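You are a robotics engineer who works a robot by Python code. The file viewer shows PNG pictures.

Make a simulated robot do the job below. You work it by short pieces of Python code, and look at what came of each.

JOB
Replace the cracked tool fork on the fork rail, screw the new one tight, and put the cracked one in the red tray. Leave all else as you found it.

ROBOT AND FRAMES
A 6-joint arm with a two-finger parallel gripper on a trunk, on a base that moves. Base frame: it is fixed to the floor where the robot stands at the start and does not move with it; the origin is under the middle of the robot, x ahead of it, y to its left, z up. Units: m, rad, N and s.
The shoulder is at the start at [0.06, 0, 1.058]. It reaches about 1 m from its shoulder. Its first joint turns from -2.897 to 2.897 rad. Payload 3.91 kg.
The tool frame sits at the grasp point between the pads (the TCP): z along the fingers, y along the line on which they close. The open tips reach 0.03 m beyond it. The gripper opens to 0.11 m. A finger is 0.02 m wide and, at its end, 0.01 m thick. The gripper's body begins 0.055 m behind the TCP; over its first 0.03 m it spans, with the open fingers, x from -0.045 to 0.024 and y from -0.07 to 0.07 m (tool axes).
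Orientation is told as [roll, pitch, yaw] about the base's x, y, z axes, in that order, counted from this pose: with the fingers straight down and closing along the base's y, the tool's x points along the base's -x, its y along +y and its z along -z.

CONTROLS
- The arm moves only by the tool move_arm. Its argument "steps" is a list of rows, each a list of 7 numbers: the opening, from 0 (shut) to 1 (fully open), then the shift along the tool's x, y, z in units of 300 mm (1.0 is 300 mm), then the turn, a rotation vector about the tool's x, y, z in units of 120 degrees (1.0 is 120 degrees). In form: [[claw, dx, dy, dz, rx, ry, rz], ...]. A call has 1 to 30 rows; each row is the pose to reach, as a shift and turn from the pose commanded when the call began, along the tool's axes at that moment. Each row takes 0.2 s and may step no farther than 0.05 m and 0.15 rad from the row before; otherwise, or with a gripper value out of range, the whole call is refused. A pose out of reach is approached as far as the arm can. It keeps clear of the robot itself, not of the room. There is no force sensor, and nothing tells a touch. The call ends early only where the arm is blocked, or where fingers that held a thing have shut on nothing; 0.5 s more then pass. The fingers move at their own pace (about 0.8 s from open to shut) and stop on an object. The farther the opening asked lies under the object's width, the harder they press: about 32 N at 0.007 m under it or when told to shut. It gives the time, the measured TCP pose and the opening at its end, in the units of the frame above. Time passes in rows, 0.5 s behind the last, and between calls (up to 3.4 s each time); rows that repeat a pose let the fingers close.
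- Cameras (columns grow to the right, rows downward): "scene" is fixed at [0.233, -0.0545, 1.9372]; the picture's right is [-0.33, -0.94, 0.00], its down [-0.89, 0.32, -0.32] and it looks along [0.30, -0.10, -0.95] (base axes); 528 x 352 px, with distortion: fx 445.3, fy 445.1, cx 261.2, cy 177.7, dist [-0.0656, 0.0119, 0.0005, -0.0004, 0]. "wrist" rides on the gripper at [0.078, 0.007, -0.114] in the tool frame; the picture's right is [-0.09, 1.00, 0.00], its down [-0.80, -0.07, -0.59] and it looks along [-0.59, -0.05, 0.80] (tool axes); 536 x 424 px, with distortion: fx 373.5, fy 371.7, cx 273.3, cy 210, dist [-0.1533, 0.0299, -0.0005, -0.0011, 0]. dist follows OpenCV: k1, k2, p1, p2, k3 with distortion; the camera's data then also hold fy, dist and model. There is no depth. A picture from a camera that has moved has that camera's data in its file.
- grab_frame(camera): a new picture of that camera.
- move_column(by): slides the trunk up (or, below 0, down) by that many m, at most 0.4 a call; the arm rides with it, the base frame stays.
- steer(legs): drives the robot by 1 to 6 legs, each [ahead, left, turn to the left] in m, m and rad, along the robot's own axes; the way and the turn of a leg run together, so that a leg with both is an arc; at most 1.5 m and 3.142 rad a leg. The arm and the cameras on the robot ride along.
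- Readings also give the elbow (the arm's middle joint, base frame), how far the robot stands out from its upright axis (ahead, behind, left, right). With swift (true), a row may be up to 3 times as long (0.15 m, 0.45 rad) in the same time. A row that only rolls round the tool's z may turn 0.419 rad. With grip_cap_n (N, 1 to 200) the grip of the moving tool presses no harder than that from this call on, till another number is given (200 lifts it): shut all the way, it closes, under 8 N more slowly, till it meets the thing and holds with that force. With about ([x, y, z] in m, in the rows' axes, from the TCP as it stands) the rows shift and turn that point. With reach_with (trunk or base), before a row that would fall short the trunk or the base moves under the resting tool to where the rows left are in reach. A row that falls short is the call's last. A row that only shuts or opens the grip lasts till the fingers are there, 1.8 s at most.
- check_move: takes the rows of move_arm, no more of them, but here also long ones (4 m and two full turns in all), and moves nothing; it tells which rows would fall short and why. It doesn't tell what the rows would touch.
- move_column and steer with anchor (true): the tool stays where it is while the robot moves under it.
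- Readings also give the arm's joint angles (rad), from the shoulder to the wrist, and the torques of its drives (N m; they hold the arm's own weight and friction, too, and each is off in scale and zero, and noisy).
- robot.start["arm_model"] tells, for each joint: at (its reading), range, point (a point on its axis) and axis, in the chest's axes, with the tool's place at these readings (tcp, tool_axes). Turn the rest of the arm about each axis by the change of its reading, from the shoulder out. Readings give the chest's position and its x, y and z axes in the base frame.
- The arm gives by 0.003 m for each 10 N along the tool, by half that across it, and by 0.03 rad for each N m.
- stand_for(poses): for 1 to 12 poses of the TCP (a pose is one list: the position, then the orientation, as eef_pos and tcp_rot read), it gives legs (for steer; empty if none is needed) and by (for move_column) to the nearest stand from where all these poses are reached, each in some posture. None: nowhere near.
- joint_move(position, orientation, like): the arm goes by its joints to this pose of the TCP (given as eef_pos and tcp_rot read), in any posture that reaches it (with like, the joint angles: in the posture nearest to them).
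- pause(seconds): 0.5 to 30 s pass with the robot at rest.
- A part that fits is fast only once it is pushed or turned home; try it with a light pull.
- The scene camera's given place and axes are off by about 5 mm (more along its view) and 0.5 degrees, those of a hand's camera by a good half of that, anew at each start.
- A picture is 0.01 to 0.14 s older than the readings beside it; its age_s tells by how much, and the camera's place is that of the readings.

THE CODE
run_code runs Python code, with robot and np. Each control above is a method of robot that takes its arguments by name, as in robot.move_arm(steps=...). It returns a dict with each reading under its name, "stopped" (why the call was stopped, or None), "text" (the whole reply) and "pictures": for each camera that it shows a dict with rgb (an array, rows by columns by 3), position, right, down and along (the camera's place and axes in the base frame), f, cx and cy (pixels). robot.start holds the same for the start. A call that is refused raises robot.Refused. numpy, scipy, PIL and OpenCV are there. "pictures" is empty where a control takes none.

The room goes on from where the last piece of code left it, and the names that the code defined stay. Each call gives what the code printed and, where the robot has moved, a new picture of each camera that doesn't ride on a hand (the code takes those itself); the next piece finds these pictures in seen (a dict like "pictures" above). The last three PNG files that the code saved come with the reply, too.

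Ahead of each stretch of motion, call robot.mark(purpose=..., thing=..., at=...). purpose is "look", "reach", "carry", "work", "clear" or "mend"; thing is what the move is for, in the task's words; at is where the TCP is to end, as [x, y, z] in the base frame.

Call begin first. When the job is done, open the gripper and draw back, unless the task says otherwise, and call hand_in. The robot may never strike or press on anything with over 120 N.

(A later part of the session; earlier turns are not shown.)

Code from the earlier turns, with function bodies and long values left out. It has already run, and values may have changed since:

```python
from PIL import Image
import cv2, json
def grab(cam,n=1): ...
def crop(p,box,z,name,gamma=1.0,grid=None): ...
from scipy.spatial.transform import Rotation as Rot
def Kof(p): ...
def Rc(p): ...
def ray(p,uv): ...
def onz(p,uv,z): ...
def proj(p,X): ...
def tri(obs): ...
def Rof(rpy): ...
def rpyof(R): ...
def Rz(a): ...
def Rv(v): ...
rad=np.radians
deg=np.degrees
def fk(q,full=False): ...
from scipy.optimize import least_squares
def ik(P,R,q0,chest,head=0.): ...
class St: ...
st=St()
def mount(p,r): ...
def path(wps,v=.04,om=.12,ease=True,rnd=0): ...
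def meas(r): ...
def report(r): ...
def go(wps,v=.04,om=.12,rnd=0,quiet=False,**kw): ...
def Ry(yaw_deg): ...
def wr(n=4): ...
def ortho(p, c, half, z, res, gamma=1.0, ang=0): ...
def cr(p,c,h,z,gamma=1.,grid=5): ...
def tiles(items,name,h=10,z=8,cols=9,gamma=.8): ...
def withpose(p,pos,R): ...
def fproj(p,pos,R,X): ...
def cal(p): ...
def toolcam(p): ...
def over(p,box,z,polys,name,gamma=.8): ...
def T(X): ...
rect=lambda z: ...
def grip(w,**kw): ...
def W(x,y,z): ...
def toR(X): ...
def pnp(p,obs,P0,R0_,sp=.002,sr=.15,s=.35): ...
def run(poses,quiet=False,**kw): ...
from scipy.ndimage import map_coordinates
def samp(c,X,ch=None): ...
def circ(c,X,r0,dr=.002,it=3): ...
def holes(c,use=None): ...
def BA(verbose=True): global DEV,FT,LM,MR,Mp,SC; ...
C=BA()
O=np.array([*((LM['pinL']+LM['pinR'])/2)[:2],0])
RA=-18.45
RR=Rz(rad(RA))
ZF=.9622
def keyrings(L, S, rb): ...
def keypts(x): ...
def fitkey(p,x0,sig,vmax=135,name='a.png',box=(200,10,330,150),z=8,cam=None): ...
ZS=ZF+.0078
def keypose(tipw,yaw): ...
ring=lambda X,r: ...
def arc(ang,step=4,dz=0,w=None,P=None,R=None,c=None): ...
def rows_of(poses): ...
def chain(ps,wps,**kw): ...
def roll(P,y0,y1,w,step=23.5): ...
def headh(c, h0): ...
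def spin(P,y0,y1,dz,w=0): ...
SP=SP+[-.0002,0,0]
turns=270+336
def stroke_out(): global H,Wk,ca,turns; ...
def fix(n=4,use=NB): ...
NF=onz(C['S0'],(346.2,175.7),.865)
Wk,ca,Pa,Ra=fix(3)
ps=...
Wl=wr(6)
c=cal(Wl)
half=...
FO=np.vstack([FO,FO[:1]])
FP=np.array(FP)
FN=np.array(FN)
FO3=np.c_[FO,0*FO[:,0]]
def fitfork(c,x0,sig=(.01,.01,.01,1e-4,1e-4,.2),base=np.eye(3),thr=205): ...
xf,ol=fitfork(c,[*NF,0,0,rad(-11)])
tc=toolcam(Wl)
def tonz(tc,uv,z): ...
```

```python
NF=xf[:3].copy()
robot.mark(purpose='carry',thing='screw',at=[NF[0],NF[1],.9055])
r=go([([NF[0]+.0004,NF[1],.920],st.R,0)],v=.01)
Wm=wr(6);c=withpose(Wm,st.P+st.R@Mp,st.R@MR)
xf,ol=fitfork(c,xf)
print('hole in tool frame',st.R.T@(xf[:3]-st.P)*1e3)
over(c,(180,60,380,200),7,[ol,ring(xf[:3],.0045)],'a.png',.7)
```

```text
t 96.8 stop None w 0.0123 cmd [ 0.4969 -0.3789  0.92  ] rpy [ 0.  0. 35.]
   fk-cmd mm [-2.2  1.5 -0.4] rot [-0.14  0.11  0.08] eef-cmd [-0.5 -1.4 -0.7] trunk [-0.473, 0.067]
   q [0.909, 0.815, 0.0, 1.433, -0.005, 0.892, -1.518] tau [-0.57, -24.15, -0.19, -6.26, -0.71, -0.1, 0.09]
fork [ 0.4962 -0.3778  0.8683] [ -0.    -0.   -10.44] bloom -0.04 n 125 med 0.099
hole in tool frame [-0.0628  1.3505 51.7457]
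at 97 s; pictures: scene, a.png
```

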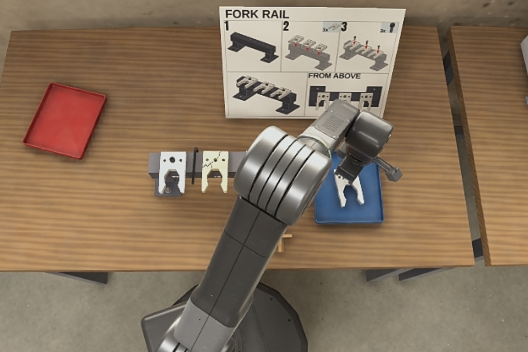

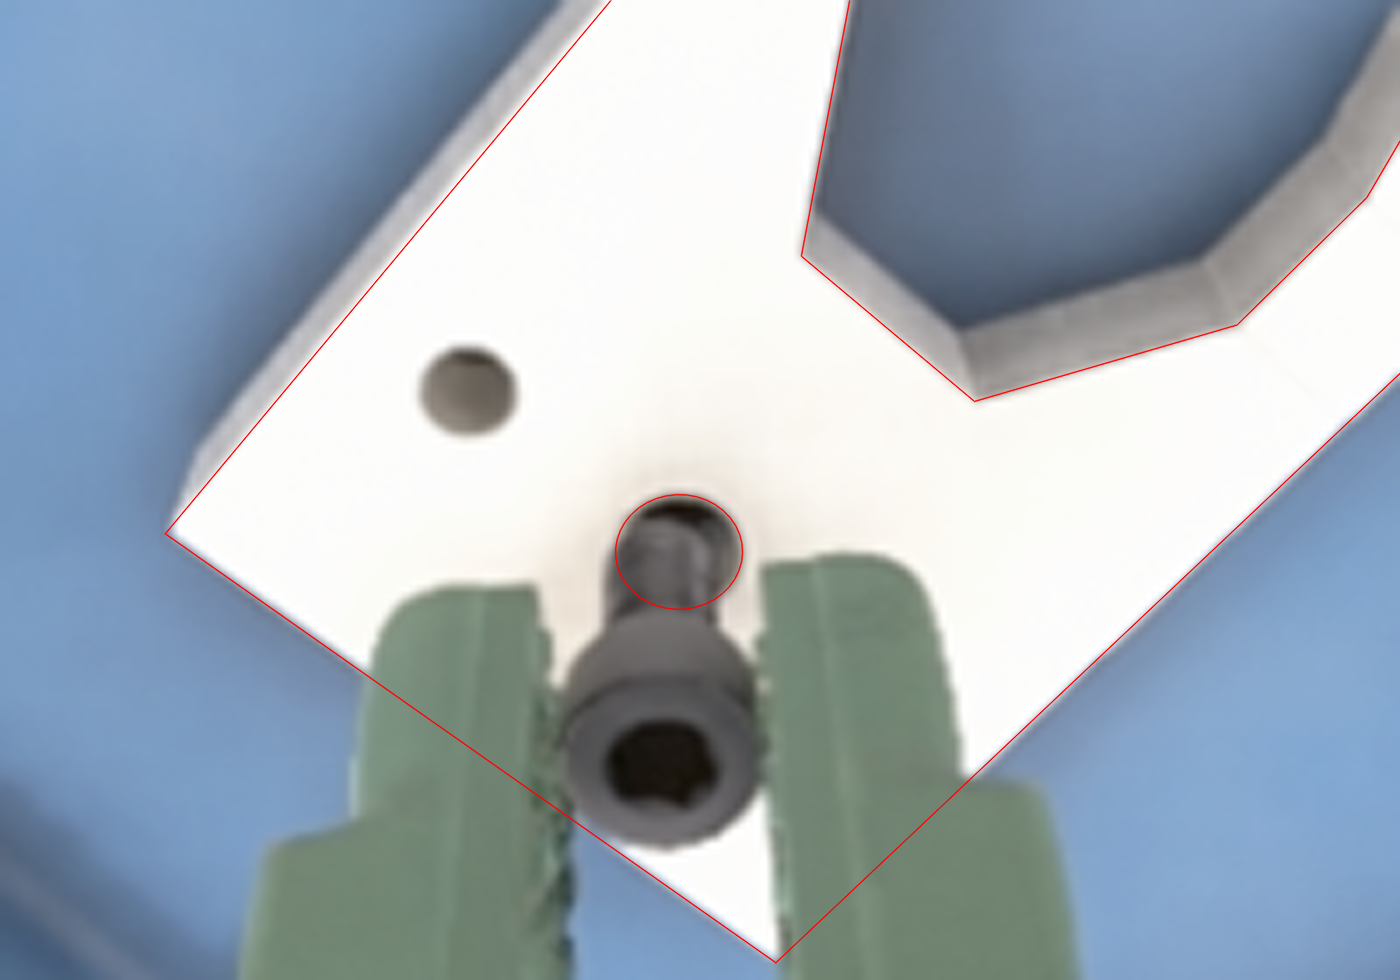

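```python
P=st.P+st.R@[.0002,.0012,0]
robot.mark(purpose='carry',thing='screw',at=(P-[0,0,.0128]).tolist())
r=run(chain([(P,st.R,0)],[(P-[0,0,.0128],st.R,0)],v=.003))
Wn=wr(4);c=withpose(Wn,st.P+st.R@Mp,st.R@MR)
xf,ol=fitfork(c,xf)
print('hole in tool frame',st.R.T@(xf[:3]-st.P)*1e3)
over(c,(180,60,380,200),7,[ol,ring(xf[:3],.0045)],'a.png',.7)
```

```text
t 98.6 stop None w 0.0123 cmd [ 0.4961 -0.378   0.9072] rpy [ 0.  0. 35.]
   fk-cmd mm [-2.6  2.3 -0. ] rot [-0.14  0.11  0.08] eef-cmd [-2.4  0.1 -0.2] trunk [-0.473, 0.067]
   q [0.909, 0.833, 0.0, 1.445, -0.005, 0.862, -1.518] tau [-0.45, -23.47, -0.37, -5.79, -0.68, -0.08, 0.1]
fork [ 0.4972 -0.3782  0.8671] [ -0.   -0.  -10.4] bloom -0.14 n 125 med 0.12
hole in tool frame [-0.859  -0.7713 40.0721]
at 99 s; pictures: scene, a.png
```

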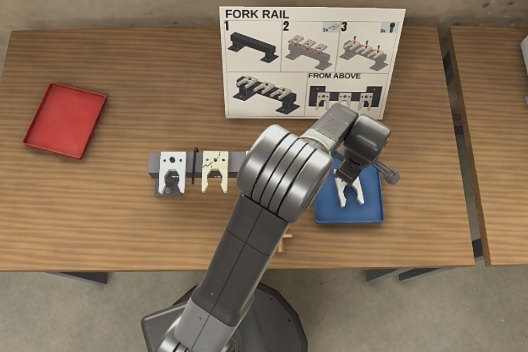

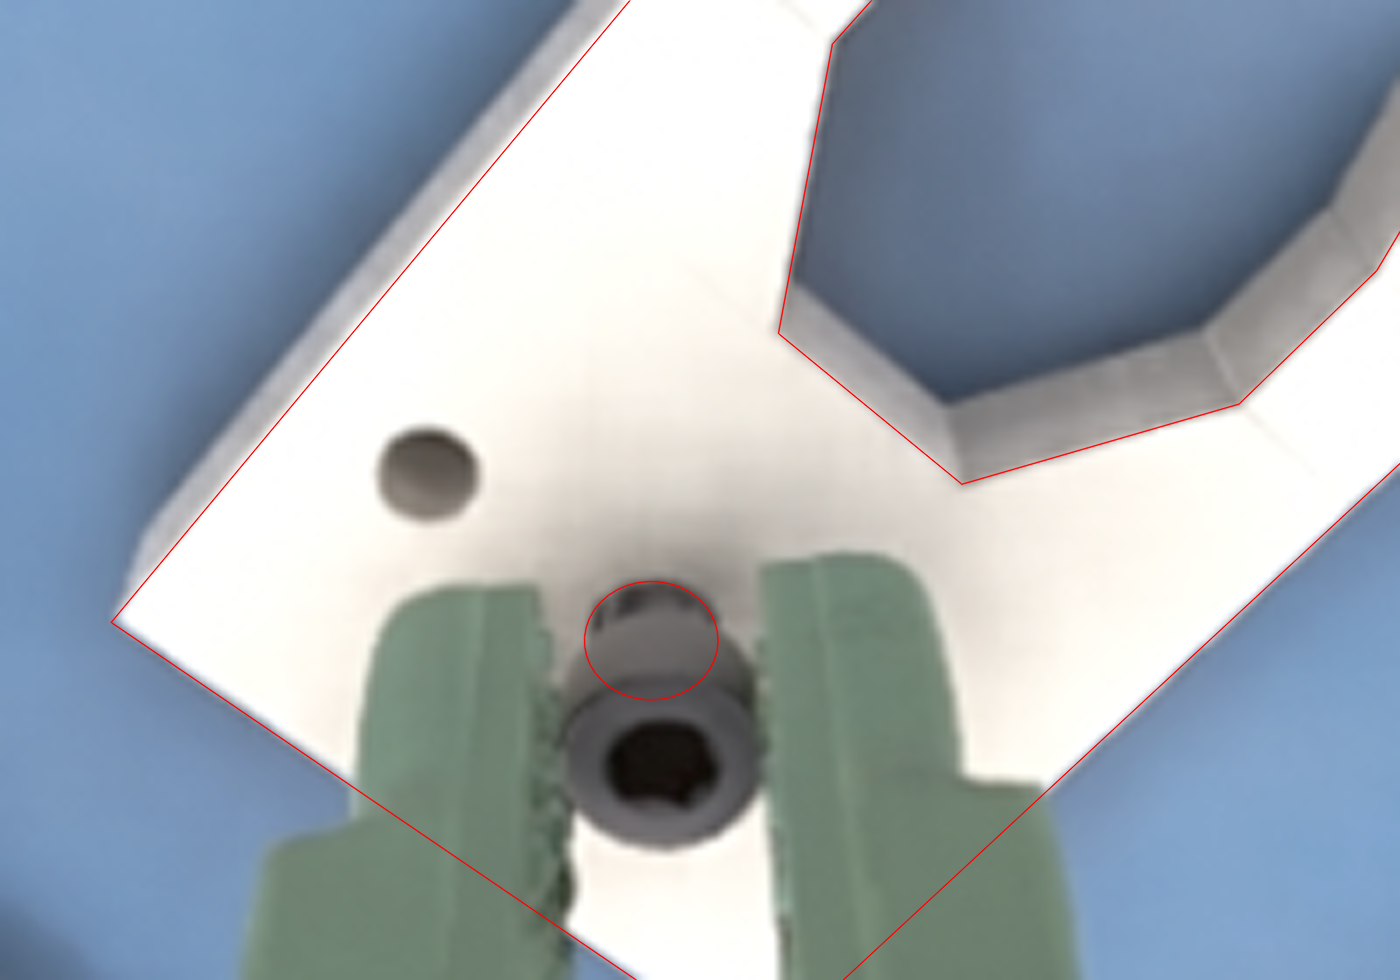

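```python
P=st.P-[0,0,.0012]
robot.mark(purpose='clear',thing='screw',at=(P+[0,0,.03]).tolist())
r=run([(P,st.R,0),(P,st.R,.024)],quiet=True)
FG=W(-.014,0,.9835)
robot.mark(purpose='reach',thing='cracked tool fork',at=FG.tolist())
r=go([(P+[0,0,.04],st.R,.03),([.515,-.31,1.02],Ry(15),.055),(FG+[0,0,.045],Ry(RA),.067),(FG+[0,0,.018],Ry(RA),.067)],v=.038,om=.13,rnd=.7)
Wo,ca,Pa,Ra=fix(4)
x,ol=fitfork(ca,[*O[:2],ZF,0,0,rad(RA)])
over(ca,(0,0,536,270),3,[ol],'a.png',.9)
```

```text
t 102.5 stop None w 0.0667 cmd [ 0.5953 -0.0712  1.0015] rpy [  0.    0.  -18.4]
   fk-cmd mm [-2.   2.4  0.7] rot [-0.06  0.05 -0.01] eef-cmd [-1.3 -0.1 -0.3] trunk [-0.473, 0.067]
   q [0.216, 0.447, 0.0, 1.784, -0.003, 0.911, 0.108] tau [0.27, -15.93, -0.27, -6.26, -0.57, -0.02, 0.03]
pnp d mm [-0.76  1.17  0.22] deg [-0.09  0.04  0.15] res [ 0.  -0.1 -0.  -0.1  0.1  0.  -0.1  0.1]
fork [ 0.6085 -0.0752  0.9624] [ -0.     0.   -19.64] bloom -0.18 n 277 med 0.165
at 103 s; pictures: scene, a.png
```

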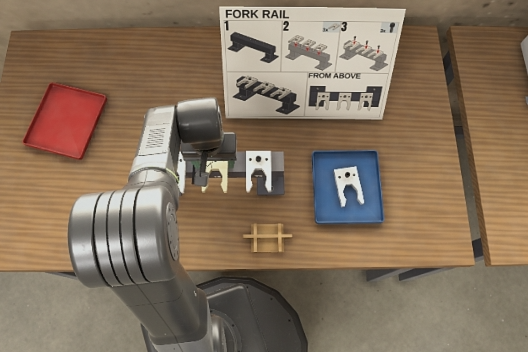

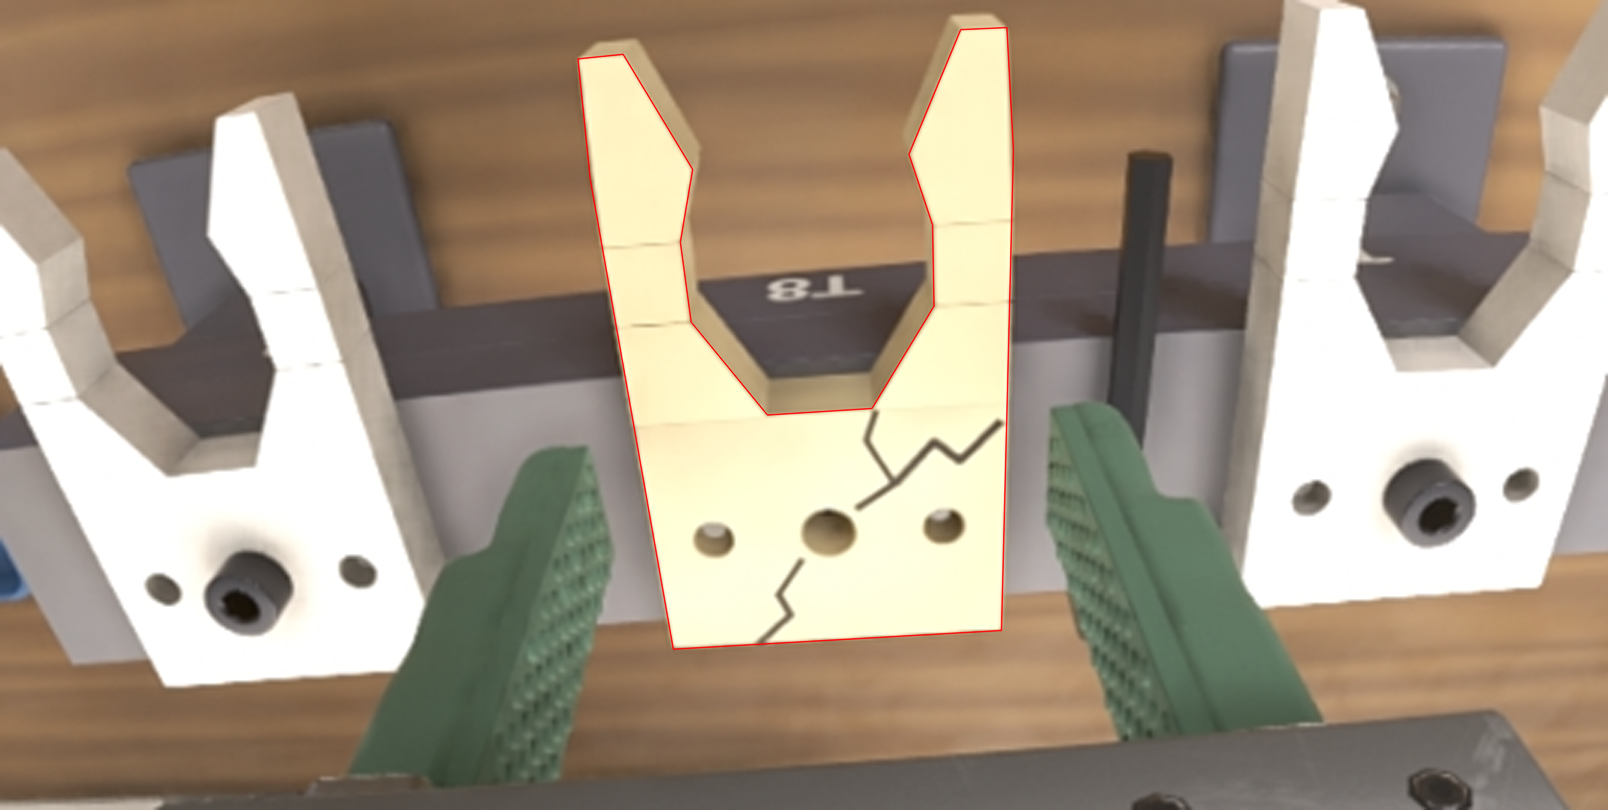

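```python
RT=np.array([onz(C['S0'],uv,.875) for uv in [(50,82.5),(107.5,95),(81.5,159.5),(22.5,143.5)]]);print(RT,RT.mean(0))
print('key y',toR(onz(ca,(378,110),.9537)))
FG=FG+[.0003,-.0005,0]
robot.mark(purpose='reach',thing='cracked tool fork',at=FG.tolist())
r=run(path([(FG,Ry(RA),.067)],v=.01)+[(FG,Ry(RA),0)],grip_cap_n=20)
Wp,ca,Pa,Ra=fix(2)
robot.mark(purpose='carry',thing='cracked tool fork',at=[*RT.mean(0)[:2],.889])
r=go([(FG+[0,0,.016],Ry(RA),0)],v=.005)
Wq,ca,Pa,Ra=fix(2)
Image.fromarray(np.vstack([over(toolcam(p),(0,0,536,260),2,[],None,.9) for p in (Wp,Wq)])).save('a.png')
```

```text
[[1.0048 0.283  0.875 ]
 [0.9133 0.141  0.875 ]
 [0.7542 0.2453 0.875 ]
 [0.8499 0.3846 0.875 ]] [0.8806 0.2635 0.875 ]
key y [-0.0278  0.051   0.9537]
t 104.2 stop None w 0.0578 cmd [ 0.5956 -0.0717  0.9835] rpy [  0.    0.  -18.4]
   fk-cmd mm [-2.7  1.6  0.6] rot [0.   0.09 0.02] eef-cmd [-1.5  1.   0.5] trunk [-0.473, 0.067]
   q [0.22, 0.482, 0.0, 1.801, -0.002, 0.86, 0.103] tau [0.15, -16.47, -0.25, -6.05, -0.59, 0.19, 0.03]
pnp d mm [-1.84  1.11  0.05] deg [-0.08  0.03  0.14] res [ 0.  -0.1 -0.   0.   0.   0.1]
t 105.5 stop None w 0.0576 cmd [ 0.5956 -0.0717  0.9995] rpy [  0.    0.  -18.4]
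   fk-cmd mm [-2.6  1.5  0.4] rot [-0.    0.09  0.13] eef-cmd [-1.  -1.1 -0.2] trunk [-0.473, 0.067]
   q [0.22, 0.452, 0.0, 1.785, -0.002, 0.906, 0.101] tau [-0.16, -15.46, -0.2, -6.52, -0.68, 0.04, 0.07]
pnp d mm [-1.64  0.66 -0.32] deg [-0.08  0.03  0.12] res [-0.  -0.1  0.  -0.   0.   0.  -0.   0.1]
at 106 s; pictures: scene, a.png
```

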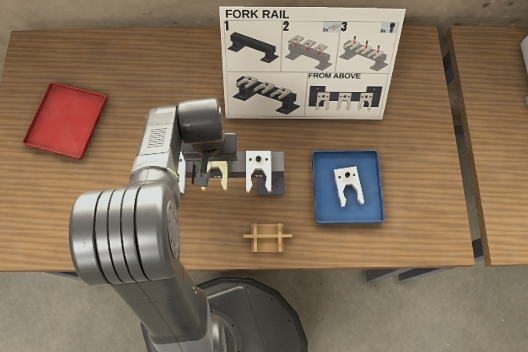

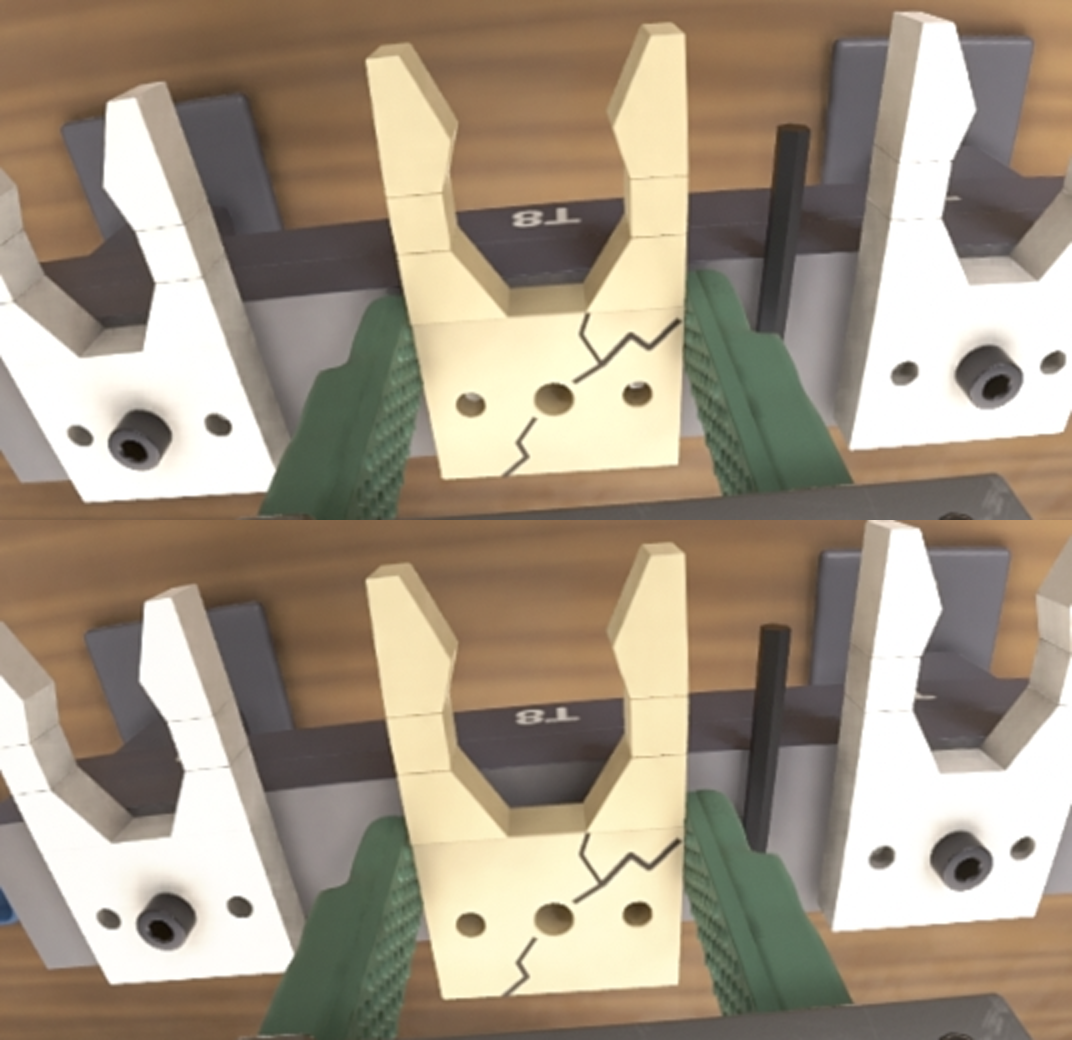

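```python
RP=np.array([.885,.260,.8885])
robot.mark(purpose='carry',thing='cracked tool fork',at=RP.tolist())
ps=path([(FG+[0.005,0,.05],Ry(RA),0),([.80,.15,1.02],Ry(-27),0),(RP+[0,0,.06],Ry(-30),0),(RP+[0,0,.012],Ry(-30),0)],v=.038,rnd=.8)
ps=chain(ps,[(RP,Ry(-30),0)],v=.006)
r=run(ps)
Wr=wr(3);over(toolcam(Wr),(0,0,536,260),2,[],'a.png',.9);
```

```text
t 110.3 stop None w 0.0576 cmd [0.885  0.26   0.8885] rpy [  0.   0. -30.]
   fk-cmd mm [-2.7  0.8  2.9] rot [ 0.06 -0.29  0.25] eef-cmd [-0.3 -0.2  0. ] trunk [-0.473, 0.067]
   q [-0.363, 1.138, 0.0, 0.838, -0.002, 1.161, 0.883] tau [-0.17, -30.82, -0.2, -7.9, -0.73, -0.06, 0.03]
at 110 s; pictures: scene, a.png
```

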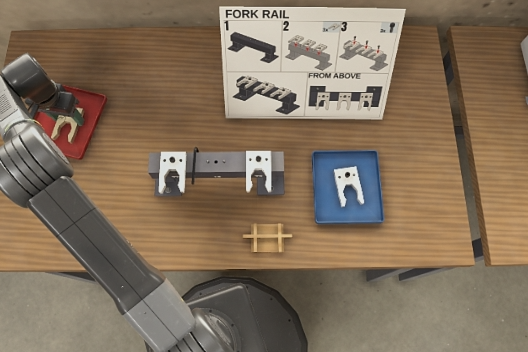

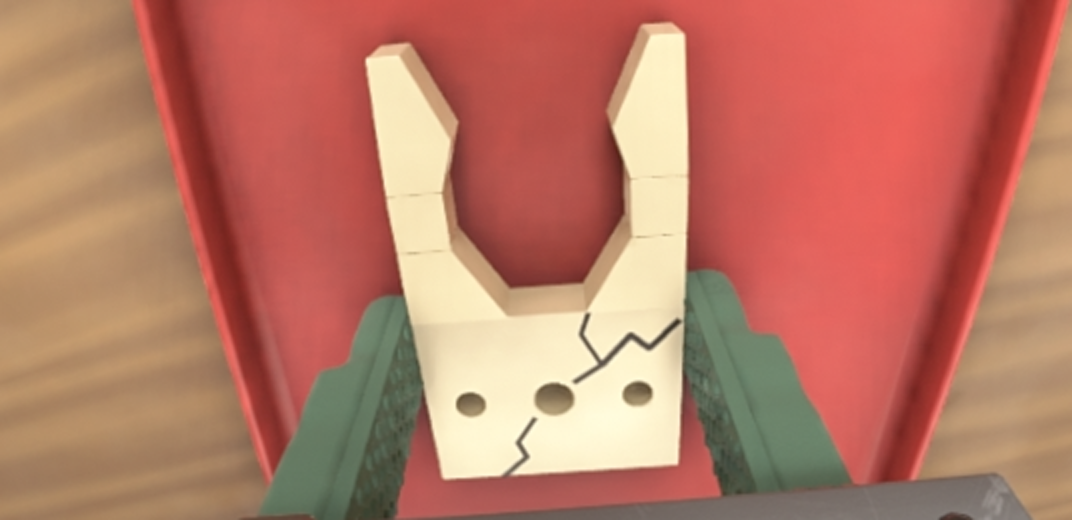

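```python
P=RP-[0,0,.0015]
robot.mark(purpose='clear',thing='cracked tool fork',at=(P+[0,0,.06]).tolist())
r=run([(P,st.R,0),(P,st.R,.075)])
Ws=wr(1)
NY=deg(xf[5]);NG=np.r_[np.array([.4967,-.3784])+(Rz(xf[5])@[-.014,0,0])[:2],.8885]
robot.mark(purpose='reach',thing='new tool fork',at=NG.tolist())
r=go([(P+[-.005,-.005,.07],st.R,.075),([.76,.11,1.025],Ry(-24),.075),([.635,-.075,1.025],Ry(-18),.075)],v=.042,rnd=.8)
Wt,ca,Pa,Ra=fix(6)
ZR=ZF-.012
over(ca,(170,30,370,170),7,[ring(W(0,y,ZR),.003) for y in(.019,-.019)]+[ring(W(0,0,ZR),.004)],'a.png',.8);
over(toolcam(Ws),(0,0,536,260),2,[],'b.png',.9);
```

```text
t 111.2 stop None w 0.0746 cmd [0.885 0.26  0.887] rpy [  0.   0. -30.]
   fk-cmd mm [-2.9  0.5  3.1] rot [-0.03 -0.2   0.16] eef-cmd [ 0.1 -0.1  2.2] trunk [-0.473, 0.067]
   q [-0.363, 1.14, 0.0, 0.838, -0.003, 1.161, 0.885] tau [-0.25, -30.77, -0.19, -7.97, -0.75, -0.03, 0.03]
t 114.9 stop None w 0.0746 cmd [ 0.635 -0.075  1.025] rpy [  0.   0. -18.]
   fk-cmd mm [-1.1  1.   0.3] rot [-0.08 -0.24  0.07] eef-cmd [ 1.7  0.1 -1. ] trunk [-0.473, 0.067]
   q [0.208, 0.48, 0.0, 1.646, -0.002, 1.011, 0.106] tau [-0.43, -16.5, -0.08, -6.76, -0.75, -0.11, 0.09]
pnp d mm [ 0.48  0.35 -0.8 ] deg [-0.04  0.01  0.17] res [ 0.  -0.1 -0.1 -0.   0.   0.   0.   0.1]
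at 115 s; pictures: scene, a.png, b.png
```

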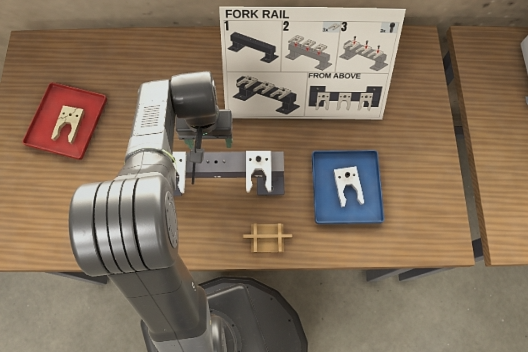

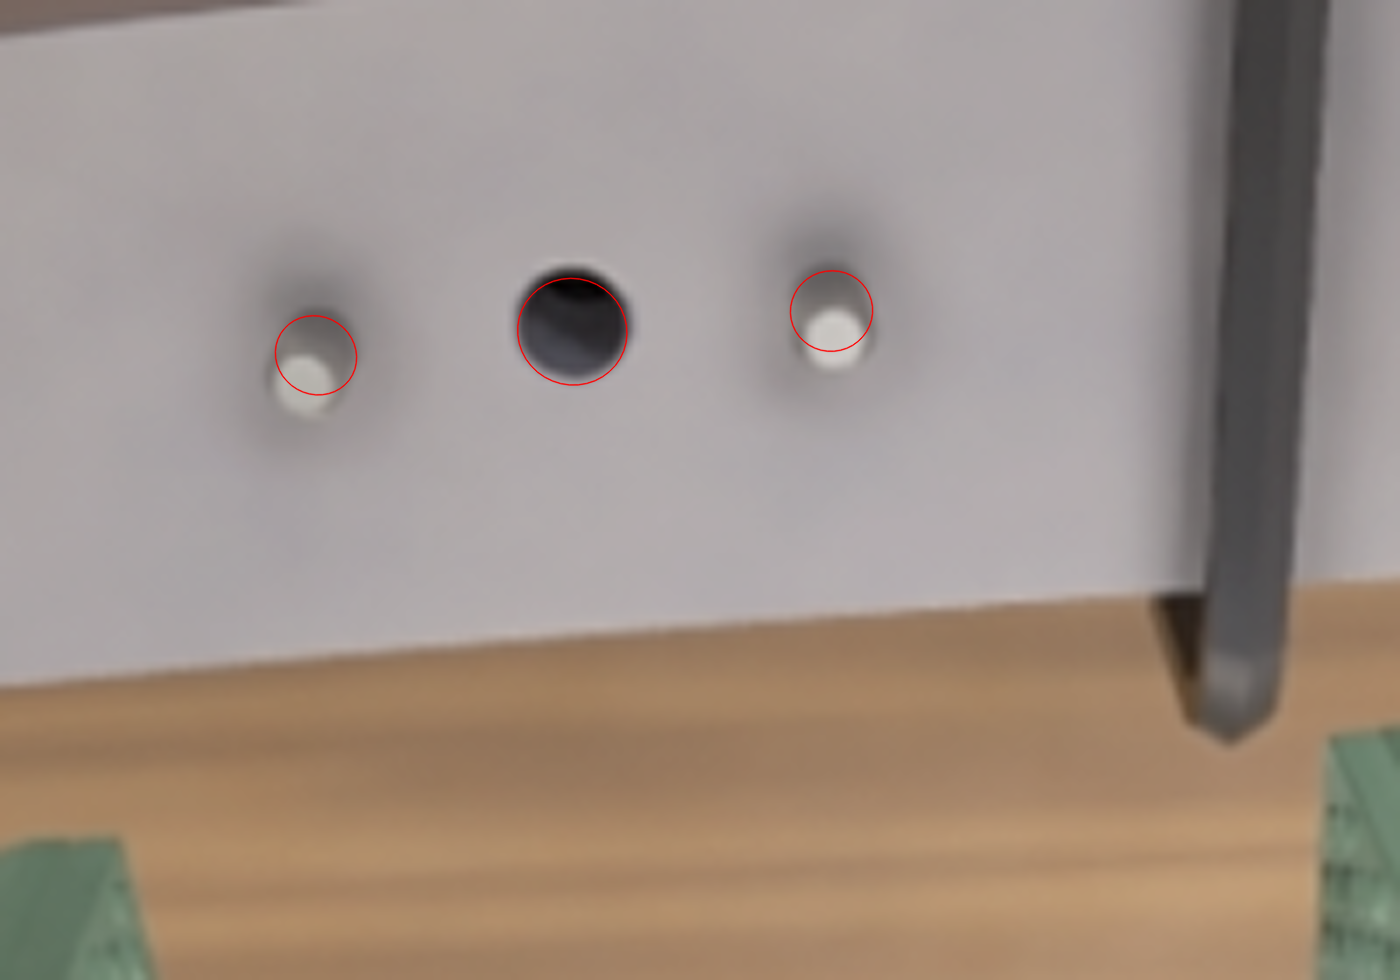

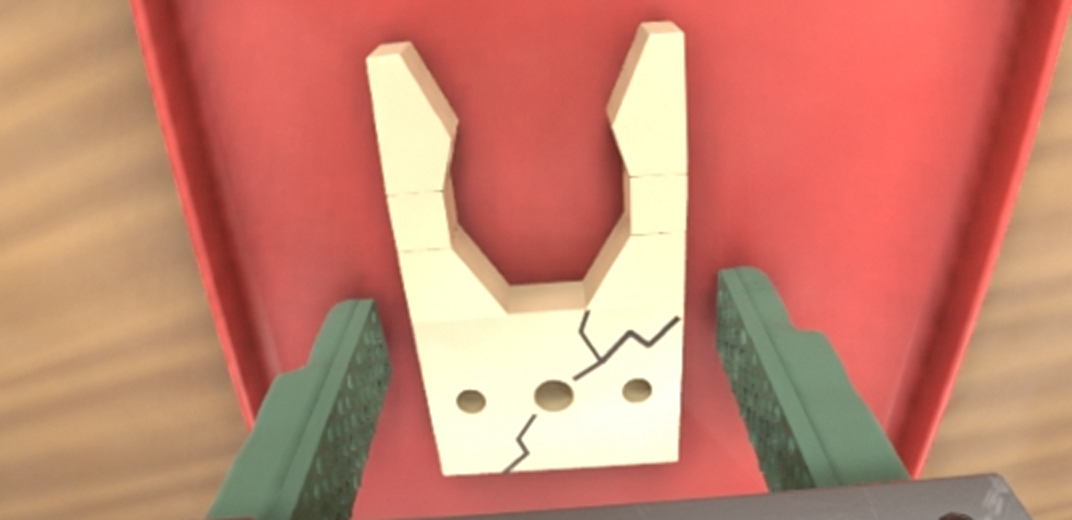

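```python
o=circ(ca,W(0,0,ZR),.0042);print(toR(o[0]),o[1:]);SEAT=o[0]
robot.mark(purpose='reach',thing='new tool fork',at=NG.tolist())
r=go([([.53,-.28,1.02],Ry(-13),.075),(NG+[0,0,.065],Ry(NY),.075),(NG+[0,0,.02],Ry(NY),.075)],v=.04,rnd=.8)
Wu=wr(3);c=withpose(Wu,st.P+st.R@Mp,st.R@MR)
x,ol=fitfork(c,xf)
print('hole in tool frame',st.R.T@(x[:3]-st.P)*1e3)
over(c,(100,0,450,270),3,[ol],'a.png',.8);
```

```text
[-0.0006  0.0001  0.9502] (np.float64(0.004116149283119978), np.float64(0.027071930504691134), np.float64(123.97253905978764))
t 118.0 stop None w 0.0746 cmd [ 0.4829 -0.3759  0.9085] rpy [  0.    0.  -10.4]
   fk-cmd mm [-2.1  2.  -0.2] rot [-0.01  0.04 -0.01] eef-cmd [-1.5 -0.5 -0.2] trunk [-0.473, 0.067]
   q [0.927, 0.819, 0.0, 1.47, -0.002, 0.852, -0.744] tau [-0.28, -23.86, -0.26, -5.82, -0.66, -0.11, 0.08]
fork [ 0.4963 -0.3786  0.8674] [ -0.    -0.   -10.38] bloom -0.1 n 115 med 0.168
hole in tool frame [-13.6223  -0.2406  41.1205]
at 118 s; pictures: scene, a.png
```

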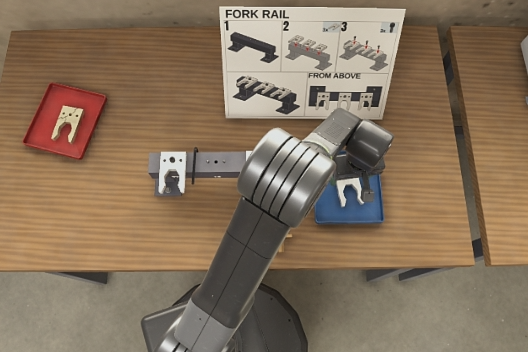

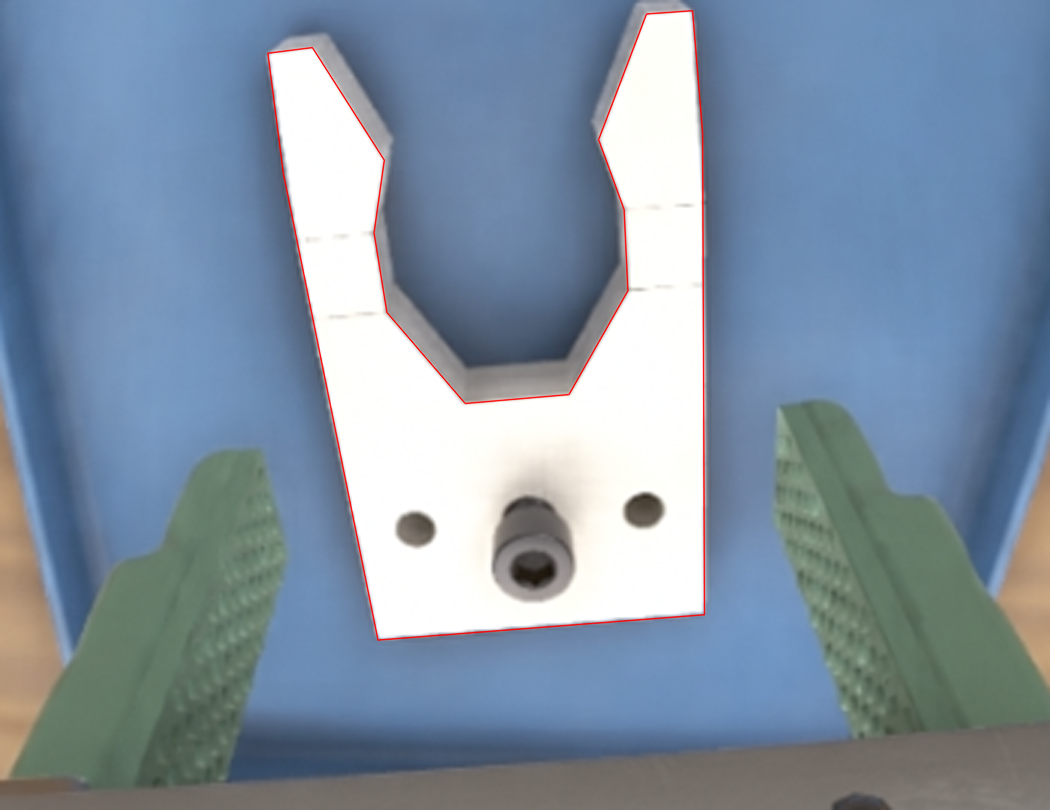

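```python
r=run(path([(NG,Ry(NY),.07)],v=.01)+[(NG,Ry(NY),0)],grip_cap_n=25)
FS=W(-.0142,0,.9835)
robot.mark(purpose='carry',thing='new tool fork',at=FS.tolist())
ps=path([(NG+[0,0,.012],Ry(NY),0)],v=.007,ease=False)
ps=chain(ps,[(NG+[0.003,.01,.10],Ry(NY),0),([.512,-.30,1.035],Ry(-13),0),(W(-.0142,-.03,1.035),Ry(RA),0),(FS+[0,0,.035],Ry(RA),0),(FS+[0,0,.012],Ry(RA),0)],v=.03,rnd=.8)
r=run(ps)
Wv,ca,Pa,Ra=fix(6)
x,ol=fitfork(ca,[*O[:2],ZF+.012,0,0,rad(RA)],sig=(.01,.01,.01,.01,.01,.2))
print('fork rel. seat mm',(toR(x[:3])-toR(SEAT))*1e3)
over(ca,(0,0,536,270),3,[ol],'a.png',.8);
```

```text
t 123.1 stop None w 0.0575 cmd [ 0.4829 -0.3759  0.8885] rpy [  0.    0.  -10.4]
   fk-cmd mm [-2.3  1.8  0.8] rot [ 0.07 -0.16 -0.14] eef-cmd [-2.2  0.2  0.8] trunk [-0.473, 0.067]
   q [0.929, 0.853, 0.0, 1.475, 0.003, 0.812, -0.747] tau [0.16, -23.8, -0.42, -5.96, -0.64, 0.06, 0.05]
t 127.1 stop None w 0.0576 cmd [ 0.5951 -0.0711  0.9955] rpy [  0.    0.  -18.4]
   fk-cmd mm [-2.8  3.4 -0.6] rot [ 0.07 -0.39  0.33] eef-cmd [-1.2  0.4 -1.5] trunk [-0.473, 0.067]
   q [0.216, 0.456, 0.0, 1.798, 0.002, 0.881, 0.099] tau [0.09, -15.7, -0.35, -6.57, -0.59, -0.02, 0.03]
pnp d mm [-1.48  2.22 -1.13] deg [-0.02  0.02  0.15] res [ 0.1 -0.  -0.1 -0.1 -0.1  0.1  0.1  0. ]
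fork [ 0.6065 -0.0733  0.9728] [ -0.07  -0.16 -18.24] bloom -0.27 n 236 med 0.159
fork rel. seat mm [-2.0438  1.463  22.5676]
at 127 s; pictures: scene, a.png
```

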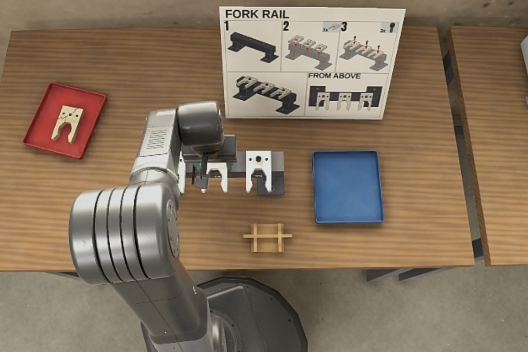

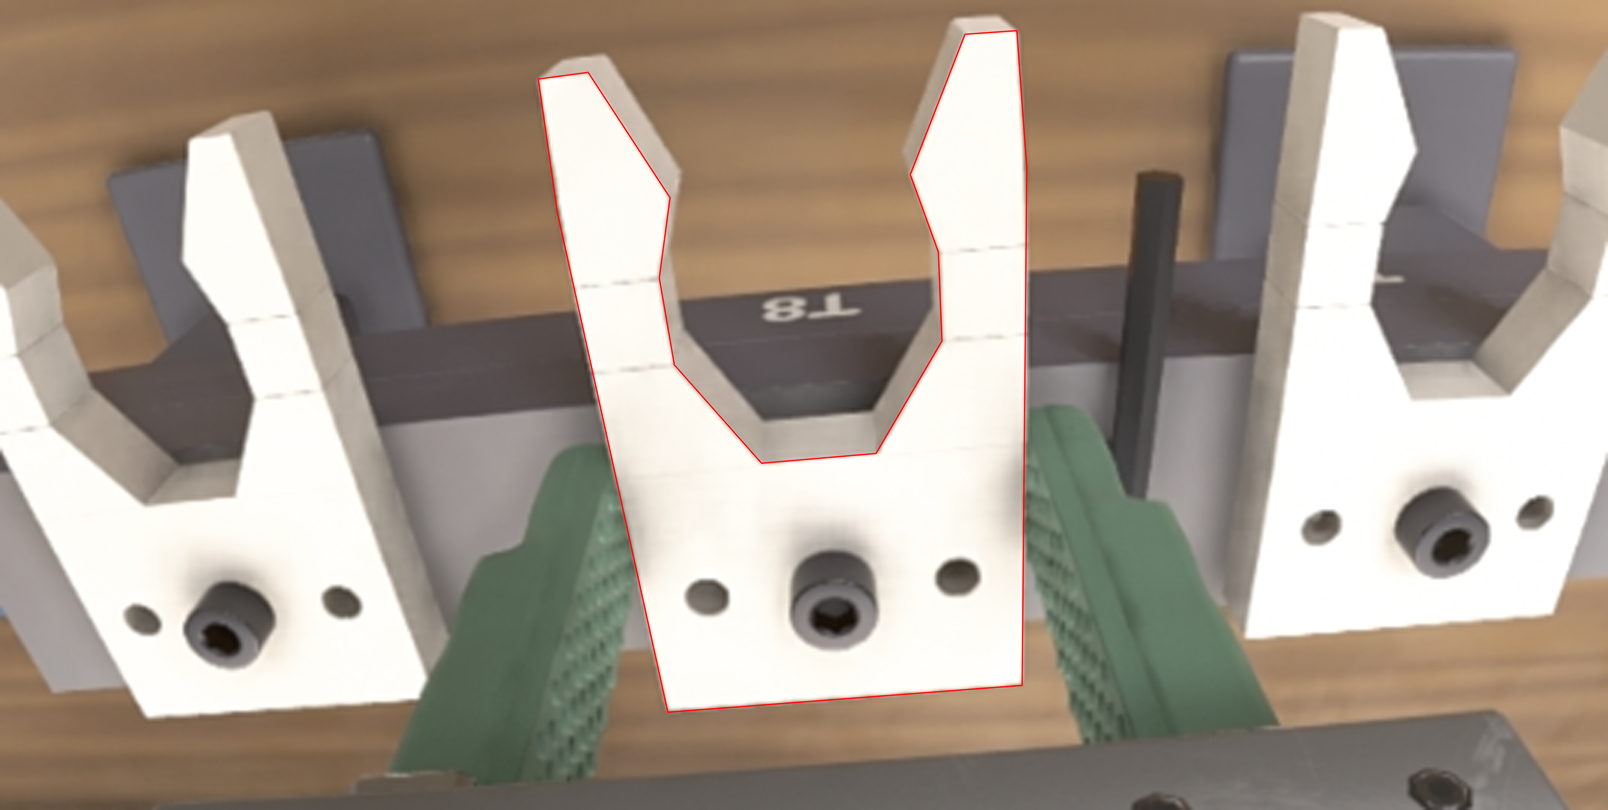

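```python
def forkrel(n=4):
    global Wv,ca,Pa,Ra,x,ol
    Wv,ca,Pa,Ra=fix(n)
    x,ol=fitfork(ca,[*(Pa+Ra@[-.0136,0,.0215]),0,0,rad(RA)],sig=(.01,.01,.01,.01,.01,.2))
    e=toR(x[:3])-toR(SEAT)-[0,0,.012];print('fork rel. seat mm',e*1e3,'in hand',Ra.T@(x[:3]-Pa)*1e3);return e
e=forkrel()
P=st.P-RR@[e[0],e[1],0]*.9-[0,0,.001]
robot.mark(purpose='carry',thing='new tool fork',at=[P[0],P[1],.9835])
r=run([(P,st.R,0)])
e=forkrel()
```

```text
pnp d mm [-1.73  2.07 -0.82] deg [-0.03  0.02  0.16] res [ 0.1 -0.  -0.1 -0.1 -0.1  0.1  0.1  0. ]
fork [ 0.6063 -0.0734  0.9731] [ -0.15  -0.21 -18.24] bloom -0.23 n 236 med 0.177
fork rel. seat mm [-2.2547  1.2435 10.8975] in hand [-13.6485  -0.0824  21.5817]
t 131.2 stop None w 0.0576 cmd [ 0.5966 -0.0728  0.9945] rpy [  0.    0.  -18.4]
   fk-cmd mm [-3.1  1.9 -0.9] rot [ 0.08 -0.34  0.22] eef-cmd [-1.3  0.7 -0.2] trunk [-0.473, 0.067]
   q [0.223, 0.463, 0.0, 1.792, 0.002, 0.881, 0.094] tau [-0.59, -15.88, -0.18, -6.27, -0.75, -0.09, 0.09]
pnp d mm [-1.82  1.23 -1.03] deg [-0.01  0.01  0.17] res [ 0.1 -0.1 -0.1 -0.1 -0.1  0.   0.2  0.1]
fork [ 0.6078 -0.0759  0.9718] [ -0.09  -0.15 -18.23] bloom -0.26 n 236 med 0.159
fork rel. seat mm [-0.0053 -0.689   9.6494] in hand [-13.6863  -0.0836  21.6212]
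at 131 s; pictures: scene
```

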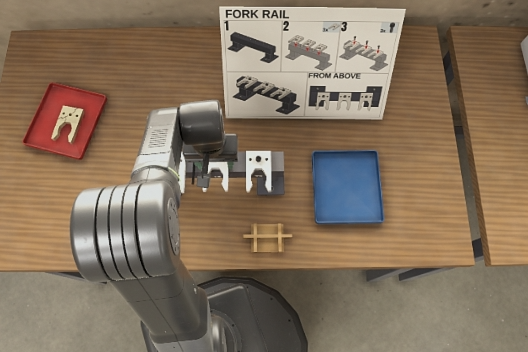

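```python
P=st.P+RR@[0,.00035,0]
r=run([(P-[0,0,d],st.R,0) for d in (.0005,.002,.0035,.005)])
e=forkrel()
if e[2]<.0056 and abs(e[0])<.0008 and abs(e[1])<.0008:
    robot.mark(purpose='work',thing='new tool fork',at=(st.P-[0,0,e[2]]).tolist())
    r=go([(st.P-[0,0,e[2]+.001],st.R,0)],v=.002)
    e=forkrel()
over(ca,(0,0,536,270),3,[ol],'a.png',.8);
```

```text
t 135.7 stop None w 0.0573 cmd [ 0.5967 -0.0725  0.9895] rpy [  0.    0.  -18.4]
   fk-cmd mm [-2.2  1.4  0.5] rot [ 0.06 -0.45  0.27] eef-cmd [-1.2  1.5 -0.3] trunk [-0.473, 0.067]
   q [0.223, 0.471, 0.0, 1.794, 0.002, 0.869, 0.093] tau [0.27, -15.67, -0.41, -6.1, -0.74, -0.05, 0.03]
pnp d mm [-1.2   1.07 -0.59] deg [-0.02  0.01  0.17] res [ 0.2 -0.1 -0.2 -0.1 -0.1  0.1  0.1 -0. ]
fork [ 0.6085 -0.0758  0.9672] [ -0.12   0.05 -18.23] bloom -0.25 n 237 med 0.17099999999999999
fork rel. seat mm [ 0.6415 -0.2843  5.0008] in hand [-13.6935  -0.0771  21.7083]
t 136.9 stop None w 0.0574 cmd [ 0.5967 -0.0725  0.9835] rpy [  0.    0.  -18.4]
   fk-cmd mm [-2.7  1.9  0.7] rot [ 0.13 -0.11  0.16] eef-cmd [-0.7  0.5  1.1] trunk [-0.473, 0.067]
   q [0.222, 0.483, 0.0, 1.798, 0.002, 0.859, 0.096] tau [0.1, -15.15, -0.24, -6.71, -0.56, -0.43, -0.03]
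pnp d mm [-1.13  0.99  0.62] deg [-0.06  0.02  0.12] res [ 0.  -0.1 -0.   0.1  0.   0. ]
fork [ 0.6086 -0.0759  0.9624] [ -0.17   0.07 -18.28] bloom -0.25 n 237 med 0.177
fork rel. seat mm [ 0.7349 -0.3752  0.1886] in hand [-13.6989  -0.081   21.7299]
at 137 s; pictures: scene, a.png
```

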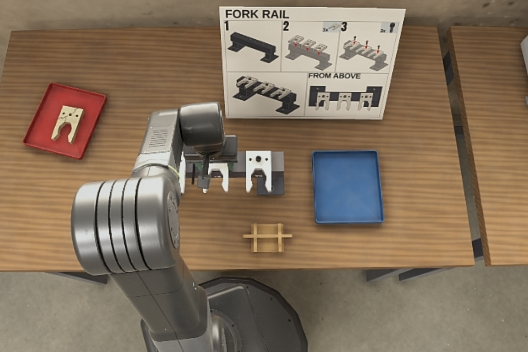

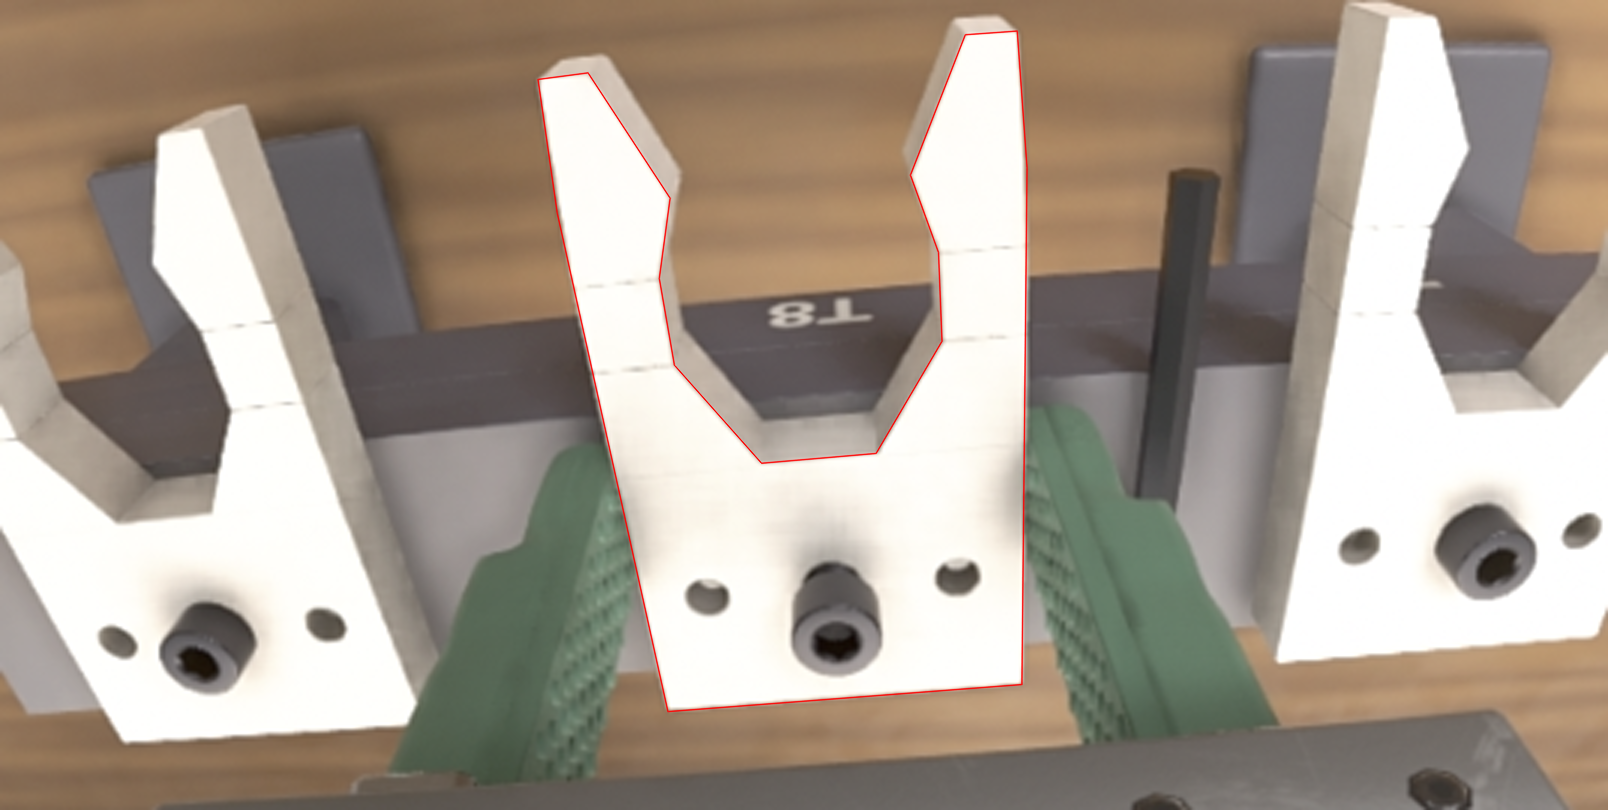

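```python
print(headh(ca,.007))
H=.0067
P=np.array([SP[0],SP[1]+.0001,ZF+H+.0298])
robot.mark(purpose='reach',thing='screw of the new fork',at=P.tolist())
ps=chain([(st.P,st.R,.065)],[(st.P+[0,0,.014],st.R,.065),(P,Ry(RA+12),.045)],v=.012,om=.13)
ps+=roll(P,RA+12,156,.022)
r=run(ps)
Wk,ca,Pa,Ra=fix(4);print(headh(ca,H))
x,ol=fitfork(ca,[*O[:2],ZF,0,0,rad(RA)])
over(ca,(190,90,350,220),8,[ring(O+[0,0,ZS+H],.0065),ring(O+[0,0,ZF+H],.0065)],'a.png',.7);
```

```text
[0.0037 0.0059]
t 140.4 stop None w 0.0224 cmd [ 0.6081 -0.0756  0.9987] rpy [  0.   0. 156.]
   fk-cmd mm [-2.6  1.5  1.1] rot [-0.04 -0.07  0.2 ] eef-cmd [-1.3  0.6  2.6] trunk [-0.473, 0.067]
   q [0.223, 0.475, 0.0, 1.749, -0.002, 0.916, -2.948] tau [-0.61, -15.51, -0.3, -6.55, -0.72, 0.02, 0.09]
pnp d mm [-0.16 -0.3   0.78] deg [ 0.04 -0.01  0.12] res [-0.  -0.   0.   0.1 -0.1  0.   0.1 -0.1]
[0.0037 0.0062]
fork [ 0.6089 -0.0763  0.9631] [ -0.    -0.   -17.39] bloom -0.33 n 67 med 0.10200000000000001
at 140 s; pictures: scene, a.png
```

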